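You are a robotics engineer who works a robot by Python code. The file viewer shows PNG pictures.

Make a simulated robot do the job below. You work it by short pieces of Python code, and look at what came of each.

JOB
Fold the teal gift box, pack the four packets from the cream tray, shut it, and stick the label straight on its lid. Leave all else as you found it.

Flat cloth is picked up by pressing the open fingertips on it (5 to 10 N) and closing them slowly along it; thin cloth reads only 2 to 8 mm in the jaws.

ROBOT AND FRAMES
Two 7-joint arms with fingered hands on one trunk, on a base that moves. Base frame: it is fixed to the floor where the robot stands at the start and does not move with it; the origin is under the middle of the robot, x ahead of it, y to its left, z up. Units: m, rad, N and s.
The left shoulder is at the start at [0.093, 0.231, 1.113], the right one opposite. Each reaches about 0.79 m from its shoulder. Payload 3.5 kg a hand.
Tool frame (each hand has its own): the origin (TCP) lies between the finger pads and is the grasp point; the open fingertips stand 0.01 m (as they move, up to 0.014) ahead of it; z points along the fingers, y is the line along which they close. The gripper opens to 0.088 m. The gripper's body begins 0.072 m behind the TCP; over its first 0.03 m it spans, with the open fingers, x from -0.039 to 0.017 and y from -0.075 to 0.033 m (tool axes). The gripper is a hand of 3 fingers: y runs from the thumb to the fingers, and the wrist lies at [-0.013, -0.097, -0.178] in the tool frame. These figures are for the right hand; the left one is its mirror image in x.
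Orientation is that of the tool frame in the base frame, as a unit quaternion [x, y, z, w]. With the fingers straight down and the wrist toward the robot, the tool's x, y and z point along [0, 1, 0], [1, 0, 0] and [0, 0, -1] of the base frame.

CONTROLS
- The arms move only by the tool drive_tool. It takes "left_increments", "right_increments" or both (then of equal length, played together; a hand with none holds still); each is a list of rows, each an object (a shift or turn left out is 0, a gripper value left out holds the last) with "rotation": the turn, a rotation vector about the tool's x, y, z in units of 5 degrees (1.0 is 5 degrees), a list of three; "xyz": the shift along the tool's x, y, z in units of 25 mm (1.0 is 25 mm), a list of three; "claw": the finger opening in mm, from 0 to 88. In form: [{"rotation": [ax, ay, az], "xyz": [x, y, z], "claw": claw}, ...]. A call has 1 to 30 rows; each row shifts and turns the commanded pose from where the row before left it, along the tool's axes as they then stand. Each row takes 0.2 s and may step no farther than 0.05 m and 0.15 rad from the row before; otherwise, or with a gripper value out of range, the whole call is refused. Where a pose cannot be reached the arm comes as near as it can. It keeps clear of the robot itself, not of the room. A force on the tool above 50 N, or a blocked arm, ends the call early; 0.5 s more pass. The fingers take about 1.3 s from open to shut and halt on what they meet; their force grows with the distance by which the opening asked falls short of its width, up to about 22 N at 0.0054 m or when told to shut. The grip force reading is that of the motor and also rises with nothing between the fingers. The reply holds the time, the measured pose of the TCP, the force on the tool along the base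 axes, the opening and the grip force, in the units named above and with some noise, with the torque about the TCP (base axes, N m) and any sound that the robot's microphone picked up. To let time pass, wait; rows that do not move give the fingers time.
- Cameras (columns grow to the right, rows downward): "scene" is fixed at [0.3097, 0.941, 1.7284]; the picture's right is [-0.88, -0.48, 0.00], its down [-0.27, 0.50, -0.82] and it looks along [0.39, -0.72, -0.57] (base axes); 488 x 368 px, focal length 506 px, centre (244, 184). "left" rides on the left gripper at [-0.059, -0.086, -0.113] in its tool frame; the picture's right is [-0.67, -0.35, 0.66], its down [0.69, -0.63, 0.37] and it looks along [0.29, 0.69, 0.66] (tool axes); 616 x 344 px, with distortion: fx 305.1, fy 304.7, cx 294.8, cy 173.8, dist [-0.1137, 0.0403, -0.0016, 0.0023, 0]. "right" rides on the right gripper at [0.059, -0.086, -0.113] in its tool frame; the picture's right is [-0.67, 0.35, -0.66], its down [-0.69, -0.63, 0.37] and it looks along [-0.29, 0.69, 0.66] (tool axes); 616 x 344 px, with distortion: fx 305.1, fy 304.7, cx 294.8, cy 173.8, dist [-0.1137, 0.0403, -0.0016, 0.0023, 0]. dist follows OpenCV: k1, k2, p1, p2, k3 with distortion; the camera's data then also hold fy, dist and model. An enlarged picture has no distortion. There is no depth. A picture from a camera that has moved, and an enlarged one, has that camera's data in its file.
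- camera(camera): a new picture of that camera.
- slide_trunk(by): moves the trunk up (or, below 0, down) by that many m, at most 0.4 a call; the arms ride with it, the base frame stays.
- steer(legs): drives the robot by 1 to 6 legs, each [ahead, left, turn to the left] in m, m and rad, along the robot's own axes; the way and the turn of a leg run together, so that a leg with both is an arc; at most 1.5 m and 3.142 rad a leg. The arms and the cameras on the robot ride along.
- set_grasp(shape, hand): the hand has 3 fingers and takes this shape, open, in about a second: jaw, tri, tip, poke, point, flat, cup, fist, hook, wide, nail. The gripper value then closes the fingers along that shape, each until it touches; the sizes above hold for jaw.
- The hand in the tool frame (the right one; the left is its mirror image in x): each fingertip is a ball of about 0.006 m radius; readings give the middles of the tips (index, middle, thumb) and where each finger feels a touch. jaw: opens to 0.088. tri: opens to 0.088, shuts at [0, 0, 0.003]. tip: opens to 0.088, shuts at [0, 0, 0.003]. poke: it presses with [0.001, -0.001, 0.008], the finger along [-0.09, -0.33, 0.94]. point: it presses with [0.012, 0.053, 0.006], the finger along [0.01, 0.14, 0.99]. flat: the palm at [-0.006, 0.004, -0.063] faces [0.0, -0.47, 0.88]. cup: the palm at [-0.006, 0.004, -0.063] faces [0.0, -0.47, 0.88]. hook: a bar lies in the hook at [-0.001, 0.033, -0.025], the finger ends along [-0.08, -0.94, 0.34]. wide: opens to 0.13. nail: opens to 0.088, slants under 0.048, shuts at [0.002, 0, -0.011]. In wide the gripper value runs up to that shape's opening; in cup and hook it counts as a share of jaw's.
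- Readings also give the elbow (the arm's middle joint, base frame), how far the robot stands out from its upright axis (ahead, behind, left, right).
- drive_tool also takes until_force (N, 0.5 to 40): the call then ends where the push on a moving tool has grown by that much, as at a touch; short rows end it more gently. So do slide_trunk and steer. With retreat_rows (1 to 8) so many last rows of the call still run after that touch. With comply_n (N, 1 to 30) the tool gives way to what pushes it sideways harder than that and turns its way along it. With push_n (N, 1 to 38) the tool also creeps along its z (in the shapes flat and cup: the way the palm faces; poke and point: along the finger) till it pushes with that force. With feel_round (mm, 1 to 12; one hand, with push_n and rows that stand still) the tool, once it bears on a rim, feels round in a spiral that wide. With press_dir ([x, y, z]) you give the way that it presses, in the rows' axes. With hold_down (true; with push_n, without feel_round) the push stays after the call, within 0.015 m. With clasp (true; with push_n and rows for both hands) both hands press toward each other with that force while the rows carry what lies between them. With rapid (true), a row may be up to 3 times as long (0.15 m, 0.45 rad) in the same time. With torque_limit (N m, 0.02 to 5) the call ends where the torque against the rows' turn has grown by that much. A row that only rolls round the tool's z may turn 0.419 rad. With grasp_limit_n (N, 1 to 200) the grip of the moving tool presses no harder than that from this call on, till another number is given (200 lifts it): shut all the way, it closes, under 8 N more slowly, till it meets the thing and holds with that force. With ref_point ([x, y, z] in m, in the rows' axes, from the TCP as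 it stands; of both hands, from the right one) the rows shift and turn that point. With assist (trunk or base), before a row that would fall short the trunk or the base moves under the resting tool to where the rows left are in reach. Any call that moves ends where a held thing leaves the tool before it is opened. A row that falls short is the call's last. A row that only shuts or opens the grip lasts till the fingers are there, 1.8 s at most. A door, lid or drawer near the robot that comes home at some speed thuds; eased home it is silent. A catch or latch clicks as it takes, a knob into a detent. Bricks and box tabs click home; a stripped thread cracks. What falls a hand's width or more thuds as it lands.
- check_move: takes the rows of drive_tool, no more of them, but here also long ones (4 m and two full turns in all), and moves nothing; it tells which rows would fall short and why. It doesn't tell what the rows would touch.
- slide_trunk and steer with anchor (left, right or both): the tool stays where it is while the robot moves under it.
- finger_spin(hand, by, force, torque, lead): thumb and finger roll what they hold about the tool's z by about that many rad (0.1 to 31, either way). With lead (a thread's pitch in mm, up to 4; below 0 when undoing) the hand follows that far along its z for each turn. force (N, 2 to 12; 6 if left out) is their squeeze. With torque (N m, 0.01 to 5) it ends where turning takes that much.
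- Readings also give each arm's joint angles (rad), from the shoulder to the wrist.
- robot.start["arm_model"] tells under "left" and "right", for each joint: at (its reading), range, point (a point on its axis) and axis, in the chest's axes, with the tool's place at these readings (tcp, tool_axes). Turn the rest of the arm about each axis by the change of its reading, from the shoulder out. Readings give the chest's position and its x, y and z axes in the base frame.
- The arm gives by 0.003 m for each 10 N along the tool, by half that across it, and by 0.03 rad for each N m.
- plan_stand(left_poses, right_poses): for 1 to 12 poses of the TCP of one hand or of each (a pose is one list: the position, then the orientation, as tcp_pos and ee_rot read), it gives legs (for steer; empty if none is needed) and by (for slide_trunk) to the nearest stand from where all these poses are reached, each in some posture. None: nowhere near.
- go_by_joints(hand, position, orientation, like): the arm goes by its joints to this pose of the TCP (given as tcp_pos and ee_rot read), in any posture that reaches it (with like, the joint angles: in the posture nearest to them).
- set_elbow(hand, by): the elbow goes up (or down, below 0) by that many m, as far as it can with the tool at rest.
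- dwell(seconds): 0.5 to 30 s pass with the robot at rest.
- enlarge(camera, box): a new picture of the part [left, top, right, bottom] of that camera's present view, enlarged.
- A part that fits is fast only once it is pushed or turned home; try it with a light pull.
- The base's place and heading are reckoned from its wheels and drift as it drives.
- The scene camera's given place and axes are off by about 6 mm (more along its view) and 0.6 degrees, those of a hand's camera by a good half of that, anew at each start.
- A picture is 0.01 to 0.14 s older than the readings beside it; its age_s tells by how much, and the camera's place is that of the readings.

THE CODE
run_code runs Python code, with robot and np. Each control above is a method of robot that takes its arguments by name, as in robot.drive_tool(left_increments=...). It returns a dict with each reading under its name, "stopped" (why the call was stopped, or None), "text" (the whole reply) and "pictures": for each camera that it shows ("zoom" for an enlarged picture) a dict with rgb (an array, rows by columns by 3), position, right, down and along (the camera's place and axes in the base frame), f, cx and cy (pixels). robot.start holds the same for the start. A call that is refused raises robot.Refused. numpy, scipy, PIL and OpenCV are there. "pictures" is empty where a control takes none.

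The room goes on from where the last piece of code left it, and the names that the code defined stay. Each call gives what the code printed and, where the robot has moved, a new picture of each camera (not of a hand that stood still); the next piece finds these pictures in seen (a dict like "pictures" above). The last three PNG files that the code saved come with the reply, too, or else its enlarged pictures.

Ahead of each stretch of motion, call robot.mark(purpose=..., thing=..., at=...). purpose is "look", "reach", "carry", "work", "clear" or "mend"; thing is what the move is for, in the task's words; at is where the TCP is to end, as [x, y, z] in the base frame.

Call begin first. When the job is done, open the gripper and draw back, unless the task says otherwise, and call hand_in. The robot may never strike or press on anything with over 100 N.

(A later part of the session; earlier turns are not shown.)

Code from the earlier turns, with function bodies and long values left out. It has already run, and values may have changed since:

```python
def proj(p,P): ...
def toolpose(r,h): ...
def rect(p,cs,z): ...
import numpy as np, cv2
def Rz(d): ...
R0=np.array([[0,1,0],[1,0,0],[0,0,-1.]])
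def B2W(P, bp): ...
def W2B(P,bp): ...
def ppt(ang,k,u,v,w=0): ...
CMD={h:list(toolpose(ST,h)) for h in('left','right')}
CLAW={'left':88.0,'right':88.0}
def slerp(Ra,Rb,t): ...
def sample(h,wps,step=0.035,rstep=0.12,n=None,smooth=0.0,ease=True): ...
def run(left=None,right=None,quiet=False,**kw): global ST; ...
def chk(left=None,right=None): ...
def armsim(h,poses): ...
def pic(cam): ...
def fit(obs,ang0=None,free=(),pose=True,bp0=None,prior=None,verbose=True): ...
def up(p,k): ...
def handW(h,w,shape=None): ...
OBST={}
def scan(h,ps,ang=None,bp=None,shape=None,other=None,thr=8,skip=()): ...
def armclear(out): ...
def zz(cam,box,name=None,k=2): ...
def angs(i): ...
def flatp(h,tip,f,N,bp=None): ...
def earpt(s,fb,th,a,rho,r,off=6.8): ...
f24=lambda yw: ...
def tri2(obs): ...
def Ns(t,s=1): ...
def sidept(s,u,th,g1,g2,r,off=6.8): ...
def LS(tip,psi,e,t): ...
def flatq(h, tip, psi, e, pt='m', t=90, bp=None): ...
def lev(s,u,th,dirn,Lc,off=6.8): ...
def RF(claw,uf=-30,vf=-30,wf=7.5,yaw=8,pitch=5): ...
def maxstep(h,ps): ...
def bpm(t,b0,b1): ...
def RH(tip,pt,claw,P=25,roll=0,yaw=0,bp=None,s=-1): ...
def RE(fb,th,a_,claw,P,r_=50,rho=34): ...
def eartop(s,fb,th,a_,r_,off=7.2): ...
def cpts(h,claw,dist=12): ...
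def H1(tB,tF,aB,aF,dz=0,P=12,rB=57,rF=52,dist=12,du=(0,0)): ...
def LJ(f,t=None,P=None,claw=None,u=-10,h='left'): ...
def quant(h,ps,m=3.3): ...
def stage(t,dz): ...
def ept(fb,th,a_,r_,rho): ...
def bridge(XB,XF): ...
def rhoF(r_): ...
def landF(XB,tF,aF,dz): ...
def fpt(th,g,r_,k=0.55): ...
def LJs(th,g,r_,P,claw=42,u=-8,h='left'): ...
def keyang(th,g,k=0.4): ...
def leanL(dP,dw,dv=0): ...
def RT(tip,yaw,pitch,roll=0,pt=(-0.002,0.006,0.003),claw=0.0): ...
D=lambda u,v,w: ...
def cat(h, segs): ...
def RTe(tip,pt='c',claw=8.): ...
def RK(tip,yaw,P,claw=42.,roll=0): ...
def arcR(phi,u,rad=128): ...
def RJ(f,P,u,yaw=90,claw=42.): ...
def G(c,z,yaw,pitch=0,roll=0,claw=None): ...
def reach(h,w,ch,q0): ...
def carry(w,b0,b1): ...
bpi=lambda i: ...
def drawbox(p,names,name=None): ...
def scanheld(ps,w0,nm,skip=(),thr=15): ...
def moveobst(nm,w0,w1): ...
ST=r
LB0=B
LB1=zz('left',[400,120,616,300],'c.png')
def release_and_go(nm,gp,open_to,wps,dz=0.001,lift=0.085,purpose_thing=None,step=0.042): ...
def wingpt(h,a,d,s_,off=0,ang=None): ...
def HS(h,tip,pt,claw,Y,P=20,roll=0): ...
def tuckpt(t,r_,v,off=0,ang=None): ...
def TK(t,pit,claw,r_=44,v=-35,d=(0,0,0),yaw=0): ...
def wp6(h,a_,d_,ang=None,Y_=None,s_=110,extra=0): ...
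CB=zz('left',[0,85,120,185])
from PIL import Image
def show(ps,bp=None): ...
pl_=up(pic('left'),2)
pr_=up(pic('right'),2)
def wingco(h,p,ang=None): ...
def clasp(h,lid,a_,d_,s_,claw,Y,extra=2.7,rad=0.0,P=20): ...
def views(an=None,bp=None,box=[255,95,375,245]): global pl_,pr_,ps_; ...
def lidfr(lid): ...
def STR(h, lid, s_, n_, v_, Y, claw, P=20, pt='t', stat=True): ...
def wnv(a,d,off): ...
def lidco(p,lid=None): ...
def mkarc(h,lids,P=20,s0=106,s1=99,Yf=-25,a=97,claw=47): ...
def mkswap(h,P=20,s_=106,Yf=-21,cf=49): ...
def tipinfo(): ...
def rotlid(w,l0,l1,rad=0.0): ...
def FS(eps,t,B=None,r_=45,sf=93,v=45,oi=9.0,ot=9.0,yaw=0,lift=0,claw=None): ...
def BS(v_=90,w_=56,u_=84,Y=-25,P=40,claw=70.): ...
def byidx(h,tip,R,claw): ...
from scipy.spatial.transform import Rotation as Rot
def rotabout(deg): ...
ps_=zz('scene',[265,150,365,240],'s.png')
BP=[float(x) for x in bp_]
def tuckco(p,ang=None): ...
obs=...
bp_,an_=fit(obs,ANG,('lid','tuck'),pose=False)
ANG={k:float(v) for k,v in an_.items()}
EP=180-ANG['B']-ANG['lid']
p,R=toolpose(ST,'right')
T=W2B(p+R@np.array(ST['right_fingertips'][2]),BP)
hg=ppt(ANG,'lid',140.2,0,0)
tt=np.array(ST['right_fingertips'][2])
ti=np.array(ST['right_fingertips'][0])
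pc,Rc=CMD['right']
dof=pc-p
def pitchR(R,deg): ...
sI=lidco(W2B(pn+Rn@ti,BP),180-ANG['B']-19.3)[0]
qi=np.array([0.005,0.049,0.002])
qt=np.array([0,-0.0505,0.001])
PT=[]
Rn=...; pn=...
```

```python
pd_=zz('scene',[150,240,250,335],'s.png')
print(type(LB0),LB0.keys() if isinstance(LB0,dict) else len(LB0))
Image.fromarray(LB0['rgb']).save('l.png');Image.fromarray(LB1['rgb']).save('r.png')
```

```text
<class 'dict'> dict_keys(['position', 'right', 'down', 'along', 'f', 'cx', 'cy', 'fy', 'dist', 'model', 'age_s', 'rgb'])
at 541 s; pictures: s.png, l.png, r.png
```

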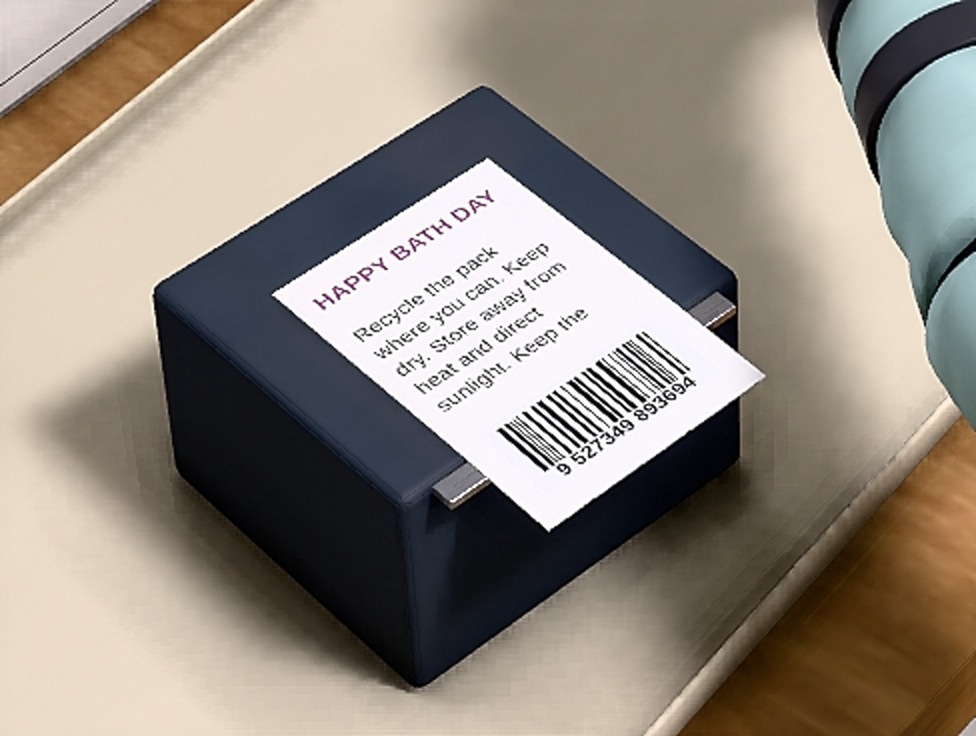

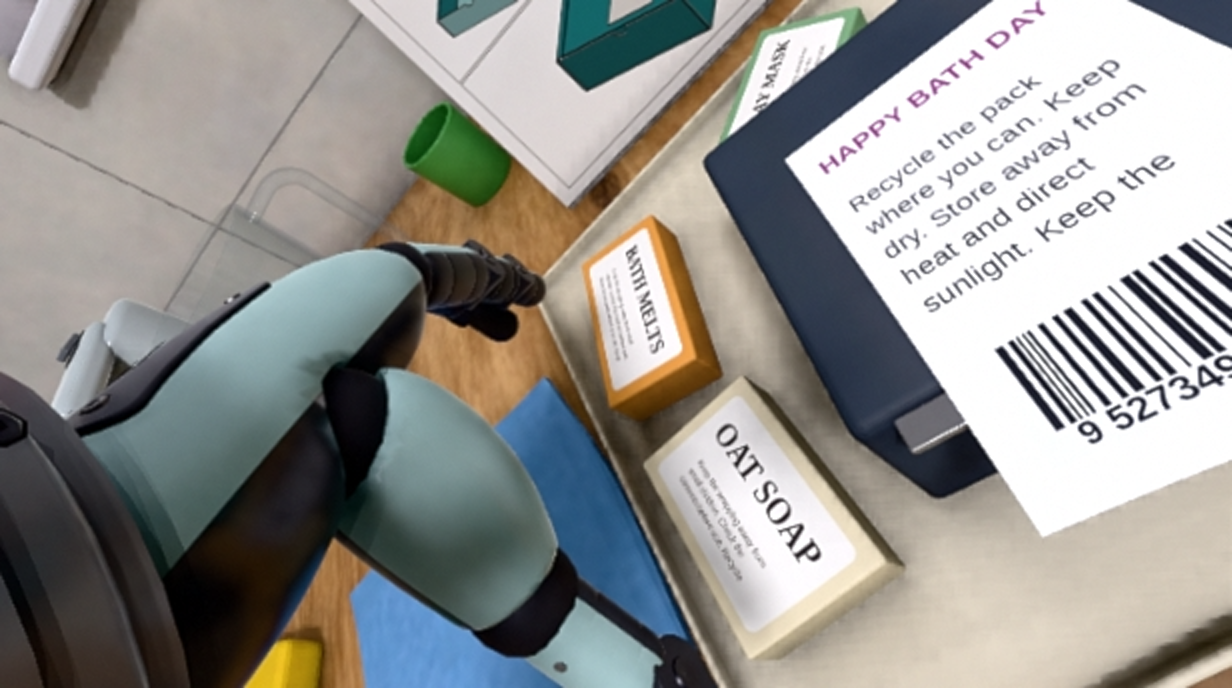

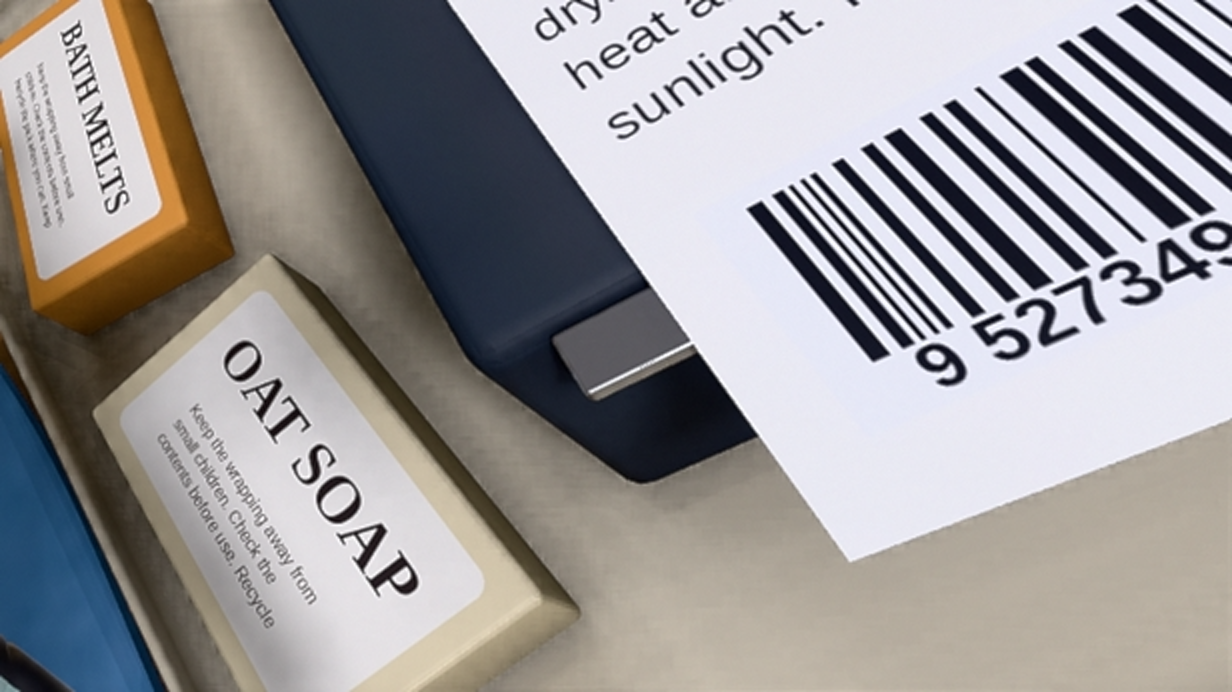

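```python
np.set_printoptions(precision=4)
print(OBST)
Image.fromarray(CB['rgb']).save('card.png')
```

```text
{'counter': (array([0.8972, 0.2294, 0.8599]), array([[ 0.9882,  0.153 ,  0.    ],
       [-0.153 ,  0.9882,  0.    ],
       [ 0.    ,  0.    ,  1.    ]]), array([0.3   , 0.9   , 0.0199])), 'tray': (array([0.808 , 0.257 , 0.8875]), array([[ 0.9925,  0.1219,  0.    ],
       [-0.1219,  0.9925,  0.    ],
       [ 0.    ,  0.    ,  1.    ]]), array([0.145 , 0.205 , 0.0075])), 'disp': (array([0.76  , 0.309 , 0.9195]), array([[ 0.9511,  0.309 ,  0.    ],
       [-0.309 ,  0.9511,  0.    ],
       [ 0.    ,  0.    ,  1.    ]]), array([0.055 , 0.059 , 0.0395])), 'label': (array([0.733 , 0.318 , 0.9575]), array([[ 0.9511,  0.309 ,  0.    ],
       [-0.309 ,  0.9511,  0.    ],
       [ 0.    ,  0.    ,  1.    ]]), array([0.059 , 0.039 , 0.0025])), 'pink': (array([ 0.6316, -0.1579,  0.8909]), array([[ 0.9582,  0.2863, -0.0023],
       [-0.2863,  0.9582, -0.0016],
       [ 0.0018,  0.0022,  1.    ]]), array([0.045 , 0.0277, 0.0093])), 'oat': (array([ 0.6502, -0.0904,  0.8931]), array([[ 0.9606,  0.2778, -0.0016],
       [-0.2778,  0.9606, -0.0012],
       [ 0.0013,  0.0016,  1.    ]]), array([0.0398, 0.0259, 0.0098])), 'orange': (array([ 0.6336, -0.1563,  0.9176]), array([[ 0.9597,  0.2809,  0.0045],
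       [-0.2809,  0.9597,  0.0021],
       [-0.0038, -0.0033,  1.    ]]), array([0.0423, 0.0224, 0.0097])), 'green': (array([ 0.6482, -0.0848,  0.9163]), array([[-0.961 , -0.2766, -0.0043],
       [ 0.2766, -0.961 , -0.0013],
       [-0.0038, -0.0024,  1.    ]]), array([0.0373, 0.025 , 0.0093])), 'dryer': (array([ 0.7101, -0.9691,  0.575 ]), array([[ 0.9863,  0.165 ,  0.    ],
       [-0.165 ,  0.9863,  0.    ],
       [ 0.    ,  0.    ,  1.    ]]), array([0.31 , 0.3  , 0.575])), 'card': (array([1.015, 0.182, 1.02 ]), array([[ 0.9005,  0.1685,  0.4009],
       [-0.1539,  0.9857, -0.0685],
       [-0.4067,  0.    ,  0.9135]]), array([0.004, 0.21 , 0.15 ]))}
at 541 s; pictures: card.png
```

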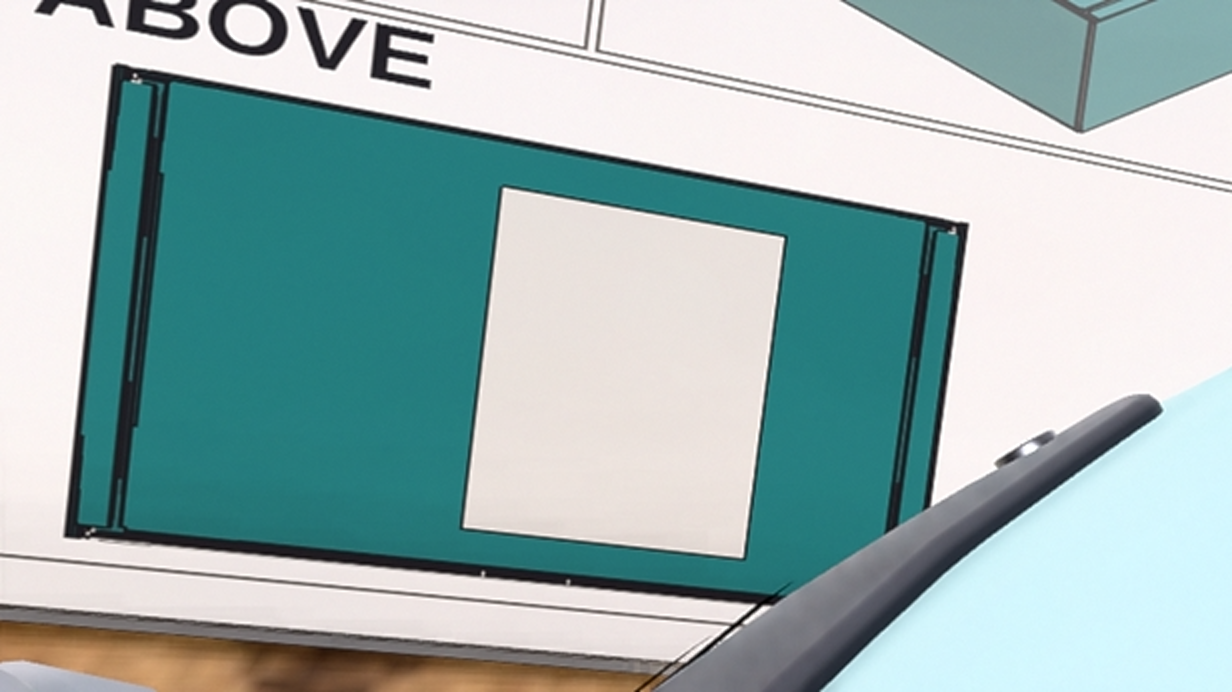

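```python
FLc,r1=tri2([(pd_,272,294),(LB0,786,158)]);NLc,r2=tri2([(pd_,549,530),(LB0,1042,537),(LB1,850,562)])
bar,r3=tri2([(pd_,452,505),(LB0,915,450),(LB1,592,393)])
dc,r4=tri2([(pd_,157,290),(LB0,705,160)])
print(FLc,r1,NLc,r2,bar,r3,dc,r4)
zl=(FLc[2]+NLc[2])/2
c_,L_,A_,P_=rect(pd_,[(272,294),(488,158),(766,377),(549,530)],zl);print(c_,L_,A_);print(P_)
# card homography
src=np.array([[113,65],[969,224],[64,537],[525.5,582]],float)
def hf(x):
    H=np.append(x,1).reshape(3,3)
    def m(a): q=H@[a[0],a[1],1];return q[:2]/q[2]
    r=list(m((113,65))-[-110.5,73])+list(m((969,224))-[110.5,73])+list(m((64,537))-[-110.5,-73])+[m((931,508))[0]-110.5,m((772,604))[1]+73,m((525.5,577))[0]]
    return r
from scipy.optimize import least_squares
s=least_squares(hf,[0.25,0,-130,0,-0.3,90,0,0],x_scale=[1e-1,1e-1,100,1e-1,1e-1,100,1e-4,1e-4]);H=np.append(s.x,1).reshape(3,3);print(s.fun)
for a in ((502,186),(787,237),(745,559),(461,528)):
    q=H@[a[0],a[1],1];print(q[:2]/q[2])
obs=[(ps_,'base',(71.6,109,0),143,582),(ps_,'F',(-140,106,0),573,580),(ps_,'F',(-140,-106,0),876,258),(ps_,'B',(140.2,-106,0),489,112),
(pr_,'F',(-140,106,0),303,404),(pr_,'base',(-71.6,109,0),243,452),(pr_,'lid',(280,97.2,0),349,392),(pr_,'lid',(140.2,97.2,0),574,123),(pl_,'lid',(140.2,97.2,0),580,358)]
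bp_,an_=fit(obs,ANG,('lid','B','F'));print(bp_)
```

```text
[0.7995 0.3371 0.9576] [-0.1 -0.3  0.1  0.3] [0.688  0.373  0.9583] [ 0.8  0.1 -0.2 -0.1 -0.4 -0.1] [0.7156 0.3763 0.956 ] [ 0.6  0.3 -0.2 -0.  -0.3 -0.3] [0.829  0.3495 0.9563] [-0.1 -0.3  0.1  0.3]
[0.7323 0.3189 0.958 ] [0.0767 0.1158 0.076  0.1156] [-107.6626  161.8283   72.179   -17.8069]
[[0.799  0.3376 0.958 ]
 [0.7757 0.2645 0.958 ]
 [0.6657 0.3007 0.958 ]
 [0.6889 0.373  0.958 ]]
[ 0.0013  0.1    -0.0502 -0.1003  0.1314 -0.1242  0.1818  0.1245 -0.2643]
[-18.1497  57.2604]
[58.3559 56.8898]
[ 58.3172 -57.7621]
[-18.1802 -57.3469]
pose [ 0.6466 -0.1204 -7.6725  0.8806] d [-5.   1.2  3.4] ang {'F': 85.9, 'B': 90.3, 'eBL': 90.0, 'eFL': 90.0, 'oL': 90.0, 'sL': 72.0, 'iL': 108.0, 'lid': 89.7, 'eBR': 90.0, 'eFR': 90.0, 'oR': 90.0, 'sR': 76.0, 'iR': 104.0, 'tuck': 90.0, 'wL': 87.0, 'wR': 87.0} res [ 0.2  0.4 -0.4  1.1 -0.   0.3 -0.7  2.   0.  -0.2 -1.  -1.2  1.8  2.1  0.6  1.7 -1.2 -0.4]
[np.float64(0.6466416094730137), np.float64(-0.12035633045570268), np.float64(-7.672493982962338), 0.8806445960604489]
at 541 s; pictures: none, as the robot has not moved
```

```python
BP=[float(x) for x in bp_]; ANG={k:float(v) for k,v in an_.items()}
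np.set_printoptions(precision=1)
for k in ('pink','oat','orange','green'): OBST.pop(k,None)
LA=-18.0;eL=Rz(LA)[:,0];NE=np.array([0.6772,0.3368,0.958])
OBST['label']=(np.array([0.7325,0.3187,0.958]),Rz(LA),np.array([0.0579,0.038,0.0005]))
def LP(pt,yaw,th,claw):
    R=Rot.from_rotvec(Rz(yaw)@np.array([0,-1.,0])*np.radians(th)).as_matrix()@Rz(yaw)@R0
    return (np.array(pt)-R@np.array([0,0,0.0025]),R,float(claw))
for dy in (0,-10,-20):
  for th in (77,):
    wG=LP(NE+eL*0.012+[0,0,0.001],LA+dy,th,26)
    wP=LP(B2W([-46,-20,93],BP),BP[2]+dy,th,0)
    q0=ST['left_joint angles']
    path=sample('left',[(CMD['left'][0]+D(-10,30,80),CMD['left'][1],60.),(np.array([0.60,0.27,1.01]),slerp(CMD['left'][1],wG[1],0.8),35.),(wG[0]-eL*0.04,wG[1],26.),wG,(wG[0]-eL*0.04+[0,0,0.05],wG[1],0.),(wP[0]+[0,0,0.04],wP[1],0.),wP],n=40)
    out=armsim('left',path);print(dy,th);armclear(out)
    scan('left',[wG],thr=30)
    scan('left',[wP],thr=30)
```

```text
left max err 0.050 end q [ 0.3 -0.3 -0.6  1.5  0.8  1.  -1.8] elbow [0.2 0.1 0.9] dryer 0.538
0 77
  arm clearance {'disp': (58, 0)}
left near: thumb-label 11@0, middle-label 13@0, index-label 13@0, middle-disp 18@0, index-disp 19@0, thumb-disp 19@0
left near: none
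left max err 0.048 end q [ 0.2 -0.3 -0.5  1.6  0.7  0.6 -1.4] elbow [0.2 0.1 0.9] dryer 0.569
-10 77
  arm clearance {'counter': (59, 19), 'disp': (58, 0)}
left near: thumb-label 11@0, middle-label 13@0, index-label 13@0, middle-disp 17@0, index-disp 19@0, thumb-disp 19@0
left near: none
left max err 0.011 end q [ 0.1 -0.3 -0.4  1.7  0.5  0.3 -1. ] elbow [0.2 0.2 0.9] dryer 0.598
-20 77
  arm clearance {'counter': (37, 19), 'disp': (58, 0)}
left near: thumb-label 11@0, middle-label 13@0, index-label 13@0, middle-disp 16@0, thumb-disp 19@0, index-disp 20@0, flange-counter 26@0
left near: none
at 541 s; pictures: none, as the robot has not moved
```

```python
def LPL(pt,yawL,tilt,dy,claw):
    # label frame: long axis at yawL, far end tilted down by tilt; hand yawed by dy in the label's plane
    Q=Rz(yawL)@Rot.from_rotvec(np.array([0,1.,0])*np.radians(tilt)).as_matrix()
    R=Q@Rz(dy)@np.array([[0,0,1.],[1,0,0],[0,1,0]])
    return (np.array(pt)-R@np.array([0,0,0.0025]),R,float(claw))
print(LPL([0,0,0],0,13,0,0)[1].round(2),LP([0,0,0],0,77,0)[1].round(2))
for dy in (-20,-27,-35):
    wG=LP(NE+eL*0.012+[0,0,0.001],LA+dy,75,26)
    wP=LPL(B2W([-46,-20,93],BP),BP[2],13,dy,0)
    path=sample('left',[(CMD['left'][0]+D(-10,30,80),CMD['left'][1],60.),(np.array([0.60,0.27,1.01]),slerp(CMD['left'][1],wG[1],0.8),35.),(wG[0]-eL*0.04,wG[1],26.),wG,(wG[0]-eL*0.04+[0,0,0.05],wG[1],0.),(wP[0]+[0,0,0.04],wP[1],0.),wP],n=30)
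    out=armsim('left',path);print(dy);armclear(out)
    scan('left',[wG],thr=30);scan('left',[wP],thr=20)
    try: chk(left=path)
    except Exception as e: print(e)
print(ST['robot x, y, heading'],ST['chest position'],ST['stands out'],ST['trunk travel left (down, up)'])
```

```text
[[ 0.   0.2  1. ]
 [ 1.   0.   0. ]
 [ 0.   1.  -0.2]] [[ 0.   0.2  1. ]
 [ 1.   0.   0. ]
 [ 0.   1.  -0.2]]
left max err 0.003 end q [ 0.1 -0.3 -0.4  1.7  0.5  0.4 -1. ] elbow [0.2 0.2 0.9] dryer 0.593
-20
  arm clearance {'counter': (44, 14)}
left near: thumb-label 11@0, middle-label 13@0, index-label 13@0, middle-disp 16@0, index-disp 19@0, thumb-disp 20@0
left near: none
30 rows; every row is in reach
left fingertips at the last pose, as now bent (base frame): [[0.607, -0.14, 1.019], [0.613, -0.128, 1.018], [0.587, -0.132, 0.928]]
left max err 0.039 end q [ 0.1 -0.4 -0.2  1.7  2.5 -0.3 -2.7] elbow [0.2 0.1 0.9] dryer 0.633
-27
  arm clearance {'counter': (35, 14)}
left near: thumb-label 11@0, middle-label 13@0, index-label 13@0, middle-disp 16@0, thumb-disp 19@0, index-disp 20@0, flange-counter 26@0
left near: none
30 rows; every row is in reach
left fingertips at the last pose, as now bent (base frame): [[0.606, -0.14, 1.019], [0.614, -0.128, 1.018], [0.588, -0.133, 0.928]]
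left max err 0.011 end q [ 0.1 -0.4 -0.2  1.7  2.2 -0.4 -2.2] elbow [0.2 0.1 0.9] dryer 0.633
-35
  arm clearance {'counter': (21, 14)}
left near: thumb-label 10@0, middle-label 13@0, index-label 13@0, middle-disp 15@0, wrist-counter 18@0, thumb-disp 19@0, index-disp 21@0, flange-counter 24@0, thenar-label 29@0
left near: none
30 rows; every row is in reach
left fingertips at the last pose, as now bent (base frame): [[0.606, -0.139, 1.02], [0.615, -0.129, 1.018], [0.587, -0.132, 0.928]]
[0.1049, 0.0547, -0.298] [0.1172, 0.0483, 1.1602] [0.667, 0.262, 0.474, 0.325] [-0.237, 0.218]
at 541 s; pictures: scene
```

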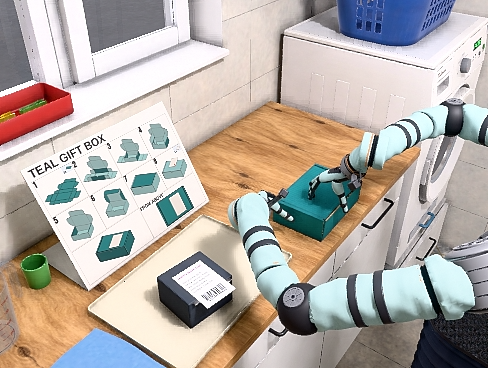

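```python
DY=-22.
wG=LP(NE+eL*0.012+[0,0,0.001],LA+DY,76,26)
pl0,Rl0=CMD['left']
zt=wG[1][:,2].copy();zt[2]=0;zt/=np.linalg.norm(zt)
wPre=(wG[0]-eL*0.040,wG[1],26.)
PL=sample('left',[(pl0+D(4,16,30),slerp(Rl0,wG[1],0.03),76.),(np.array([0.675,0.09,1.02]),slerp(Rl0,wG[1],0.3),60.),(np.array([0.615,0.25,1.005]),slerp(Rl0,wG[1],0.8),38.),(wPre[0]-eL*0.015+[0,0,0.006],wG[1],26.),wPre],n=20,smooth=0.8)
PL=quant('left',PL)
pr0,Rr0=CMD['right']
wPark=(B2W([75,-150,145],BP),Rz(BP[2]+75)@R0,45.)
PR=quant('right',sample('right',[(pr0+D(0,-3,35),slerp(Rr0,wPark[1],0.05),84.),(B2W([0,-50,145],BP),slerp(Rr0,wPark[1],0.5),65.),wPark],n=16,smooth=0.8))
PR=PR+[PR[-1]]*4
print(maxstep('left',PL),maxstep('right',PR))
for i in range(0,20):
    print(i,PL[i][0]*1000,end=' ');scan('left',[PL[i]],other=handW('right',PR[i]),thr=35)
scan('right',PR[1:],thr=35)
armclear(armsim('left',PL));armclear(armsim('right',PR))
chk(left=PL,right=PR)
```

```text
(np.float64(0.025575305652359933), np.float64(0.08770035495815715)) (np.float64(0.020444403856307053), np.float64(0.09300018506190984))
0 [709.5 -14.9 945.3] left near: none
1 [708.2   1.6 964.2] left near: none
2 [701.6  21.7 978.5] left near: none
3 [693.7  42.4 991.3] left near: none
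4 [ 685.8   62.7 1001.9] left near: none
5 [ 678.2   82.3 1008.4] left near: none
6 [ 670.8  101.6 1012.3] left near: none
7 [ 663.6  120.6 1014.2] left near: none
8 [ 656.5  139.3 1014.6] left near: none
9 [ 649.6  157.8 1013.5] left near: none
10 [ 642.6  176.3 1011.9] left near: none
11 [ 636.1  195.1 1009.9] left near: none
12 [ 630.4  214.5 1007.3] left near: none
13 [ 625.7  234.8 1003.9] left near: none
14 [622.5 256.5 999.2] left near: none
15 [621.9 280.3 992.7] left near: none
16 [625.3 304.1 984. ] left near: none
17 [630.4 327.4 974.7] left near: none
18 [638.7 348.9 964.2] left near: middle-label 32@0
19 [648.7 347.  959.6] left near: middle-label 22@0, index-label 26@0, thumb-label 31@0
right near: none
left max err 0.000 end q [-0.3  1.2 -0.1  1.7  0.5  1.1  0.1] elbow [0.3 0.6 1.1] dryer 0.813
  arm clearance {'disp': (55, 0), 'label': (58, 0)}
right max err 0.009 end q [ 1.6  0.3  0.2  0.3  1.4 -2.  -0.7] elbow [ 0.4 -0.3  1.2] dryer 0.282
  arm clearance {}
20 rows; right hand would fall short: row 16 (row 16: the arm is stretched; short by 0.007 m and 0.035 rad; the last pose is in reach with the trunk moved by -0.05 m; with assist the robot looks for a place from which the rows are in reach)
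left fingertips at the last pose, as now bent (base frame): [[0.656, 0.334, 1.003], [0.665, 0.345, 1.003], [0.642, 0.353, 0.913]]
right fingertips at the last pose, as now bent (base frame): [[0.716, -0.232, 1.022], [0.728, -0.237, 1.02], [0.682, -0.326, 1.023]]
at 541 s; pictures: scene
```

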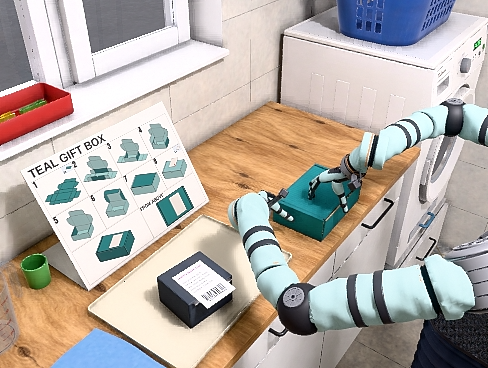

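```python
wPark=(B2W([45,-145,135],BP),Rz(BP[2]+70)@R0,45.)
PR=quant('right',sample('right',[(pr0+D(0,-3,32),slerp(Rr0,wPark[1],0.05),84.),(B2W([-15,-50,135],BP),slerp(Rr0,wPark[1],0.5),65.),wPark],n=16,smooth=0.8))
PR=PR+[PR[-1]]*4
for i in range(0,6):
    print(i,end=' ');scan('left',[PL[i]],ANG,BP,other=handW('right',PR[i]),thr=25)
scan('left',PL[6:],ANG,BP,thr=25)
scan('right',PR,ANG,BP,thr=25)
wPress=(B2W([44,-20,79],BP),Rz(BP[2]+75)@R0,40.)
chk(left=PL+[PL[-1]]*2,right=PR+[(wPress[0]+[0,0,0.04],wPress[1],40.),wPress])
```

```text
0 left near: index-B 9@0, index-lid 9@0, middle-B 13@0, index-wL 14@0, middle-eBL 16@0, middle-oL 16@0, middle-lid 16@0, index-iL 17@0, index-sL 17@0, middle-iL 17@0, index-eBL 17@0, thumb-oL 17@0, index-oL 18@0, thumb-sL 18@0, middle-wL 18@0, middle-sL 20@0, thumb-eBL 22@0, thumb-iL 24@0, thumb-eFL 25@0
1 left near: middle-oL 10@0, middle-B 12@0, middle-sL 13@0, middle-eBL 13@0, middle-iL 14@0, index-sL 15@0, index-iL 15@0, index-oL 15@0, index-B 15@0, middle-lid 17@0, index-lid 17@0, index-eBL 17@0, index-wL 18@0, middle-wL 18@0
2 left near: none
3 left near: none
4 left near: none
5 left near: none
left near: middle-label 22@13
right near: middle-lid 15@0, index-lid 16@0
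22 rows; every row is in reach
left fingertips at the last pose, as now bent (base frame): [[0.656, 0.334, 1.003], [0.665, 0.345, 1.003], [0.642, 0.353, 0.913]]
right fingertips at the last pose, as now bent (base frame): [[0.701, -0.099, 0.956], [0.714, -0.104, 0.954], [0.668, -0.193, 0.957]]
at 541 s; pictures: scene
```

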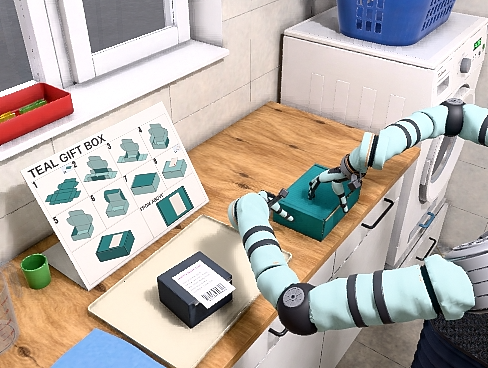

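```python
robot.mark(purpose='reach',thing='label',at=[float(x) for x in wG[0]])
run(left=PL,right=PR)
ps_=zz('scene',[265,150,365,240],'s.png')
pd_=zz('scene',[160,240,270,345],'d.png')
pl_=up(pic('left'),2);Image.fromarray(pl_['rgb']).save('l.png')
```

```text
> left joints allow a turn about the tool's z of: [3.316, -1.92]
  > right joints allow a turn about the tool's z of: [2.967, -0.175]
L t546.3 tcp [-60.1 464.5  77.5] dcmd [ 0.3  1.  -1.5] drot [0.1 0.3 0.1] F [-0.3 -0.   1.2] w 0.0227 g 0.1 elb [0.3 0.6 1.1] q [-0.3  1.2 -0.1  1.7  0.5  1.1  0.1]
   tips [[-55.3, 455.6, 94.5], [-47.9, 467.3, 94.9], [-62.0, 465.2, 58.7]]
R t546.3 tcp [  45.1 -144.7  133.1] dcmd [ 0.1  0.3 -1.9] drot [-0.1  0.1  0.3] F [-0.1 -0.1 -0.7] w 0.0443 g 0.2 elb [ 0.3 -0.4  1.1] q [ 1.4  0.6 -0.7  0.9  2.2 -1.7 -0.4]
   tips [[49.5, -116.5, 129.9], [63.0, -121.2, 130.1], [35.4, -171.7, 130.3]]
at 546 s; pictures: scene, right, left, s.png, d.png, l.png
```

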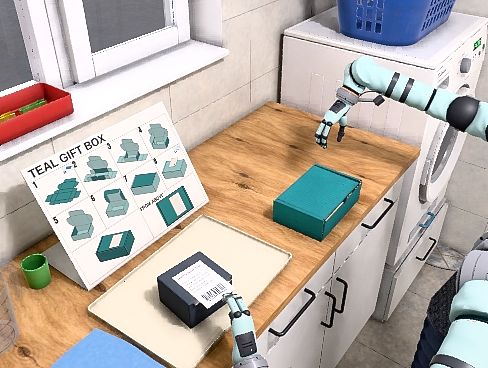

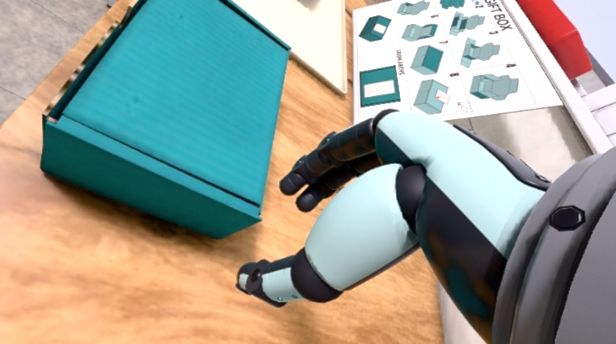

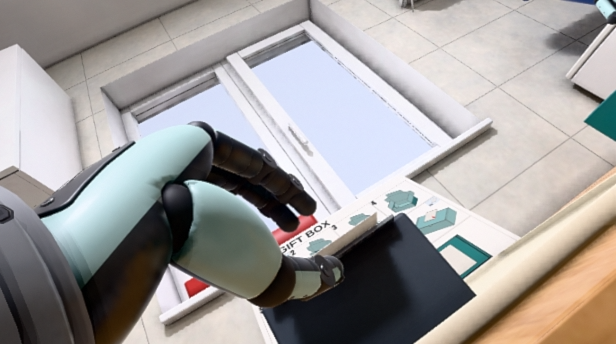

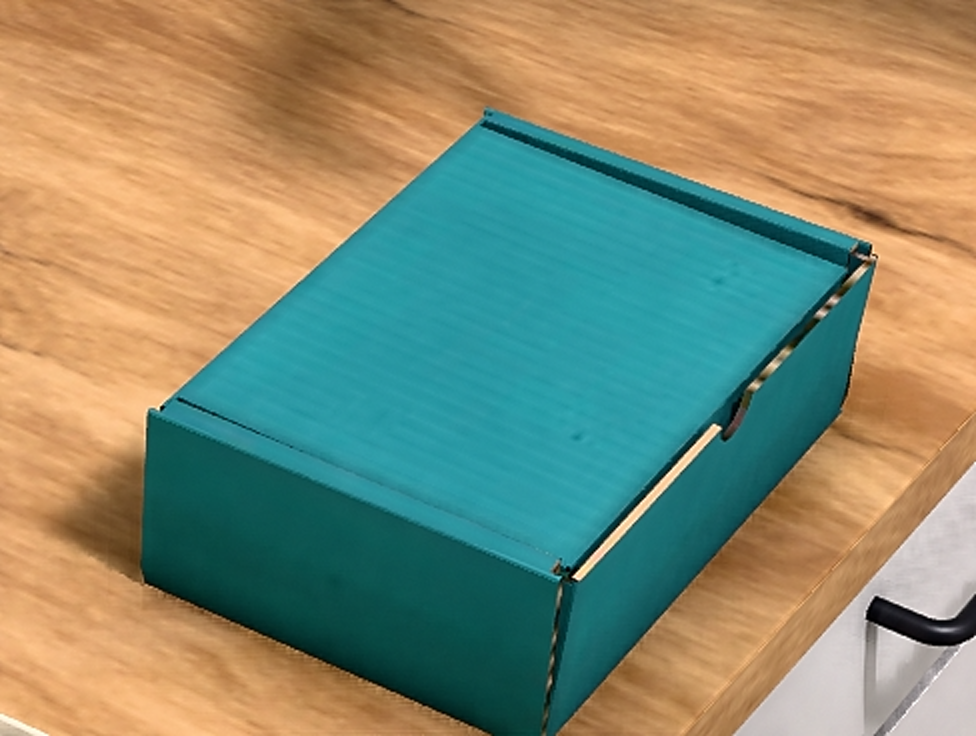

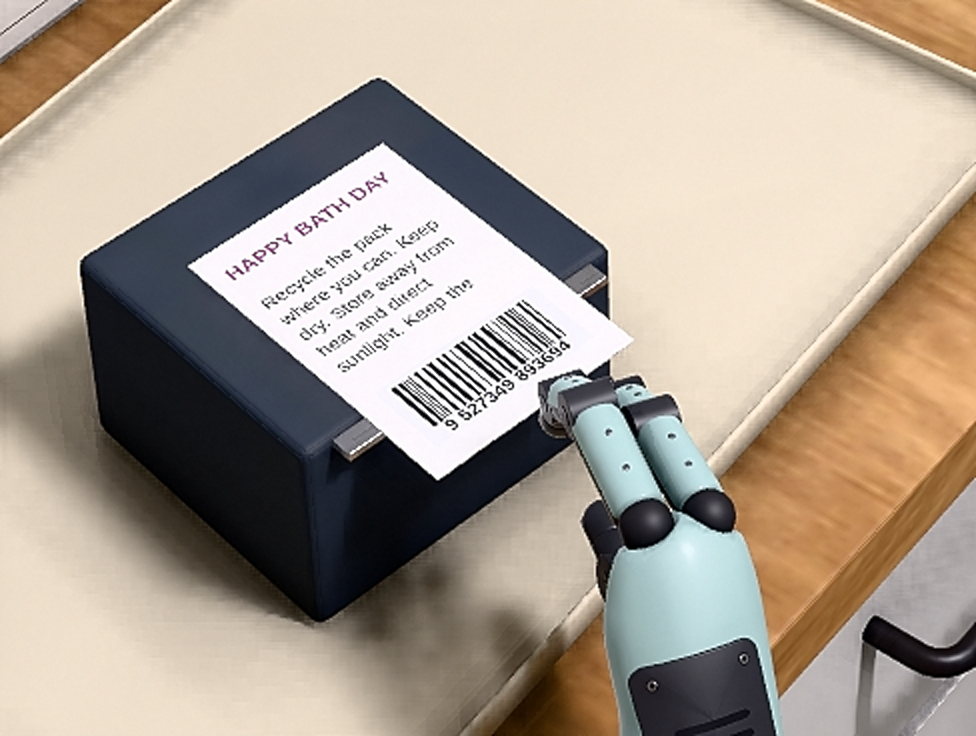

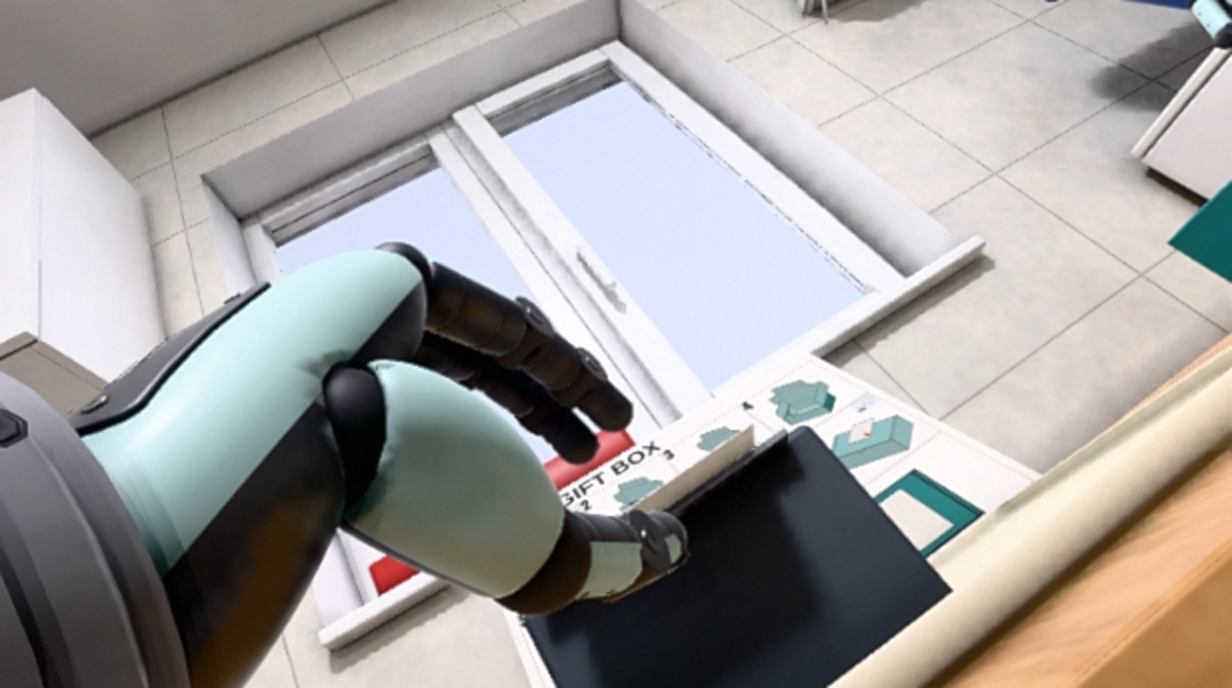

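```python
np.set_printoptions(precision=4)
NR,r_=tri2([(pl_,752,426),(pd_,634,341)]);print(NR,r_)
print(proj(pl_,np.array([[0.6657,0.3007,0.958],[0.6889,0.373,0.958]])))
p,R=toolpose(ST,'left');print(p,[p+R@np.array(t) for t in ST['left_fingertips']])
print(proj(pd_,np.array([p+R@np.array(t) for t in ST['left_fingertips']])))
np.set_printoptions(precision=1)
```

```text
[0.6657 0.3007 0.958 ] [-0.   0.1  0.1 -0. ]
[[751.7838 426.1246]
 [539.5622 570.8438]]
[0.6491 0.348  0.9581] [array([0.6527, 0.3386, 0.9752]), array([0.6615, 0.3491, 0.9755]), array([0.6473, 0.349 , 0.9393])]
[[609.2182 401.7799]
 [563.2691 414.6382]
 [609.379  519.9631]]
at 546 s; pictures: none, as the robot has not moved
```

```python
wG=(wG[0]+np.array([0,-0.001,0.0007]),wG[1],26.)
PL=sample('left',[wG],n=5)
scan('left',PL,thr=20)
robot.mark(purpose='reach',thing='label',at=[float(x) for x in wG[0]])
run(left=PL+[wG]+[(wG[0],wG[1],0.0)]*3,grasp_limit_n=10)
pd_=zz('scene',[160,240,270,345],'d.png')
pl_=zz('left',[230,150,430,290],'l.png')
```

```text
left near: thumb-label 10@4, middle-label 13@2, index-label 13@2, middle-disp 16@4, thumb-disp 19@4
  > left_mean force: [0.05, 0.03, 0.42]
  > left_touch: [[-0.0051, -0.0001, 0.0052], [0.0093, -0.0003, 0.0038], [-0.0011, -0.0012, 0.0008]]
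  > right_mean force: [-0.15, -0.04, 0.06]
  > left joints allow a turn about the tool's z of: [3.142, -0.873]
L t549.3 tcp [-20.2 456.2  79.9] dcmd [0.6 0.9 0.2] drot [0.  0.3 0.1] F [0.8 0.9 1.1] w 0.0001 g 9.9 elb [0.3 0.5 1. ] q [-0.1  1.2 -0.2  1.6  0.5  1.   0.2]
   tips [[-18.9, 449.8, 82.9], [-12.8, 462.2, 83.1], [-20.4, 456.0, 74.0]]
at 549 s; pictures: scene, left, d.png, l.png
```

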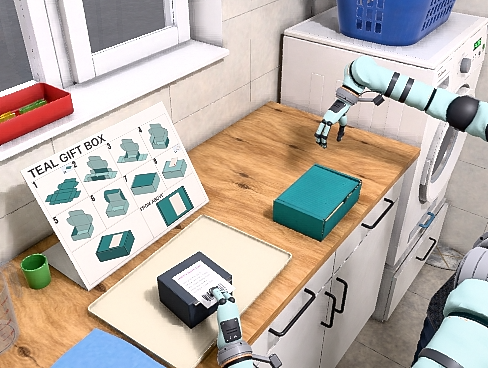

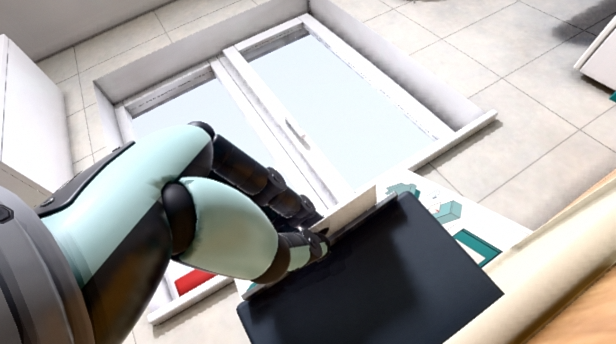

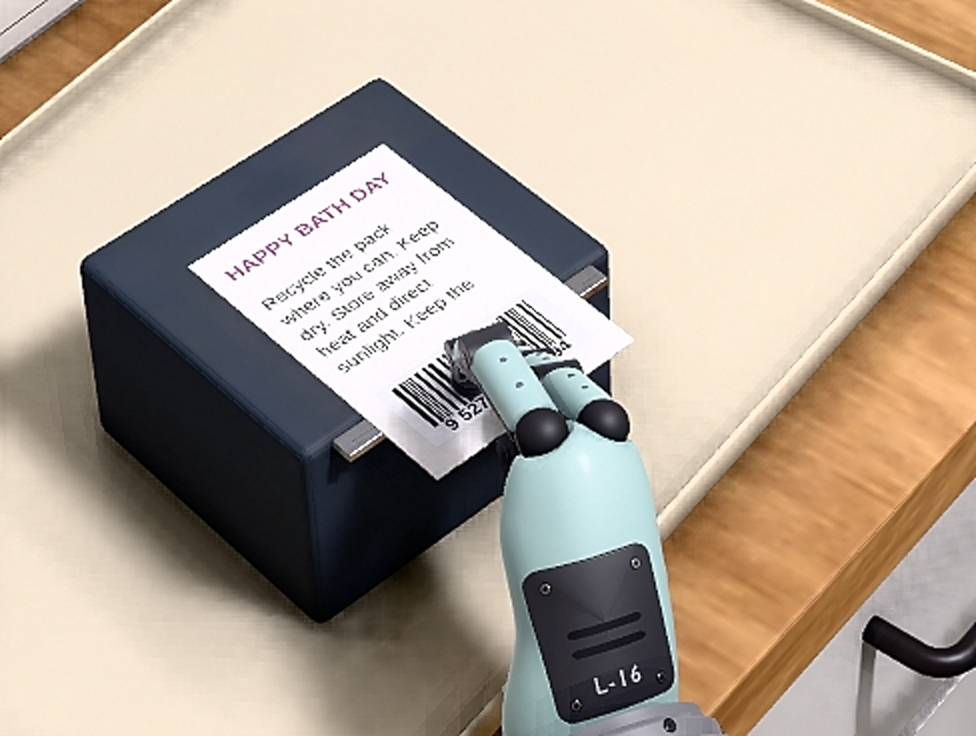

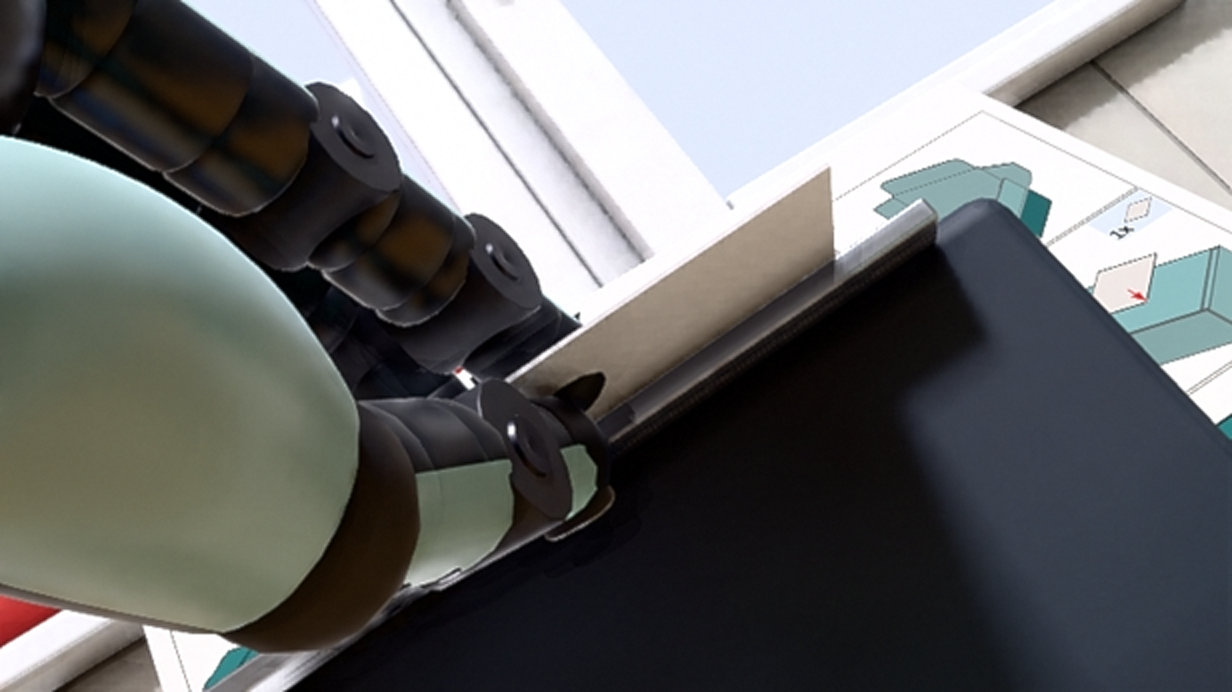

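```python
p,R=CMD['left']
PL=[(p-eL*a/1000+np.array([0,0,b/1000]),R,0.0) for a,b in ((4,1.5),(9,4),(14,8),(19,13),(24,19),(28,26),(31,33))]
robot.mark(purpose='carry',thing='label',at=[float(x) for x in B2W([-46,-20,93],BP)])
run(left=PL,until_force=9)
pd_=zz('scene',[160,240,270,345],'d.png')
pl_=up(pic('left'),2);Image.fromarray(pl_['rgb']).save('l.png')
```

```text
> left_touch: [[-0.0041, -0.0033, 0.0031], [0.0098, 0.0011, 0.0037], [0.0003, -0.0027, 0.0019]]
  > left joints allow a turn about the tool's z of: [3.84, -1.92]
L t551.5 tcp [-52.3 460.  112.5] dcmd [-1.  -0.9 -0.2] drot [-0.3  0.1  0.1] F [-0.2 -0.9 -0.5] w 0.0001 g 10.3 elb [0.3 0.6 1.1] q [-0.3  1.2 -0.   1.8  0.5  1.   0.1]
   tips [[-52.5, 453.3, 111.8], [-44.6, 465.6, 116.4], [-51.4, 460.1, 105.9]]
at 552 s; pictures: scene, left, d.png, l.png
```

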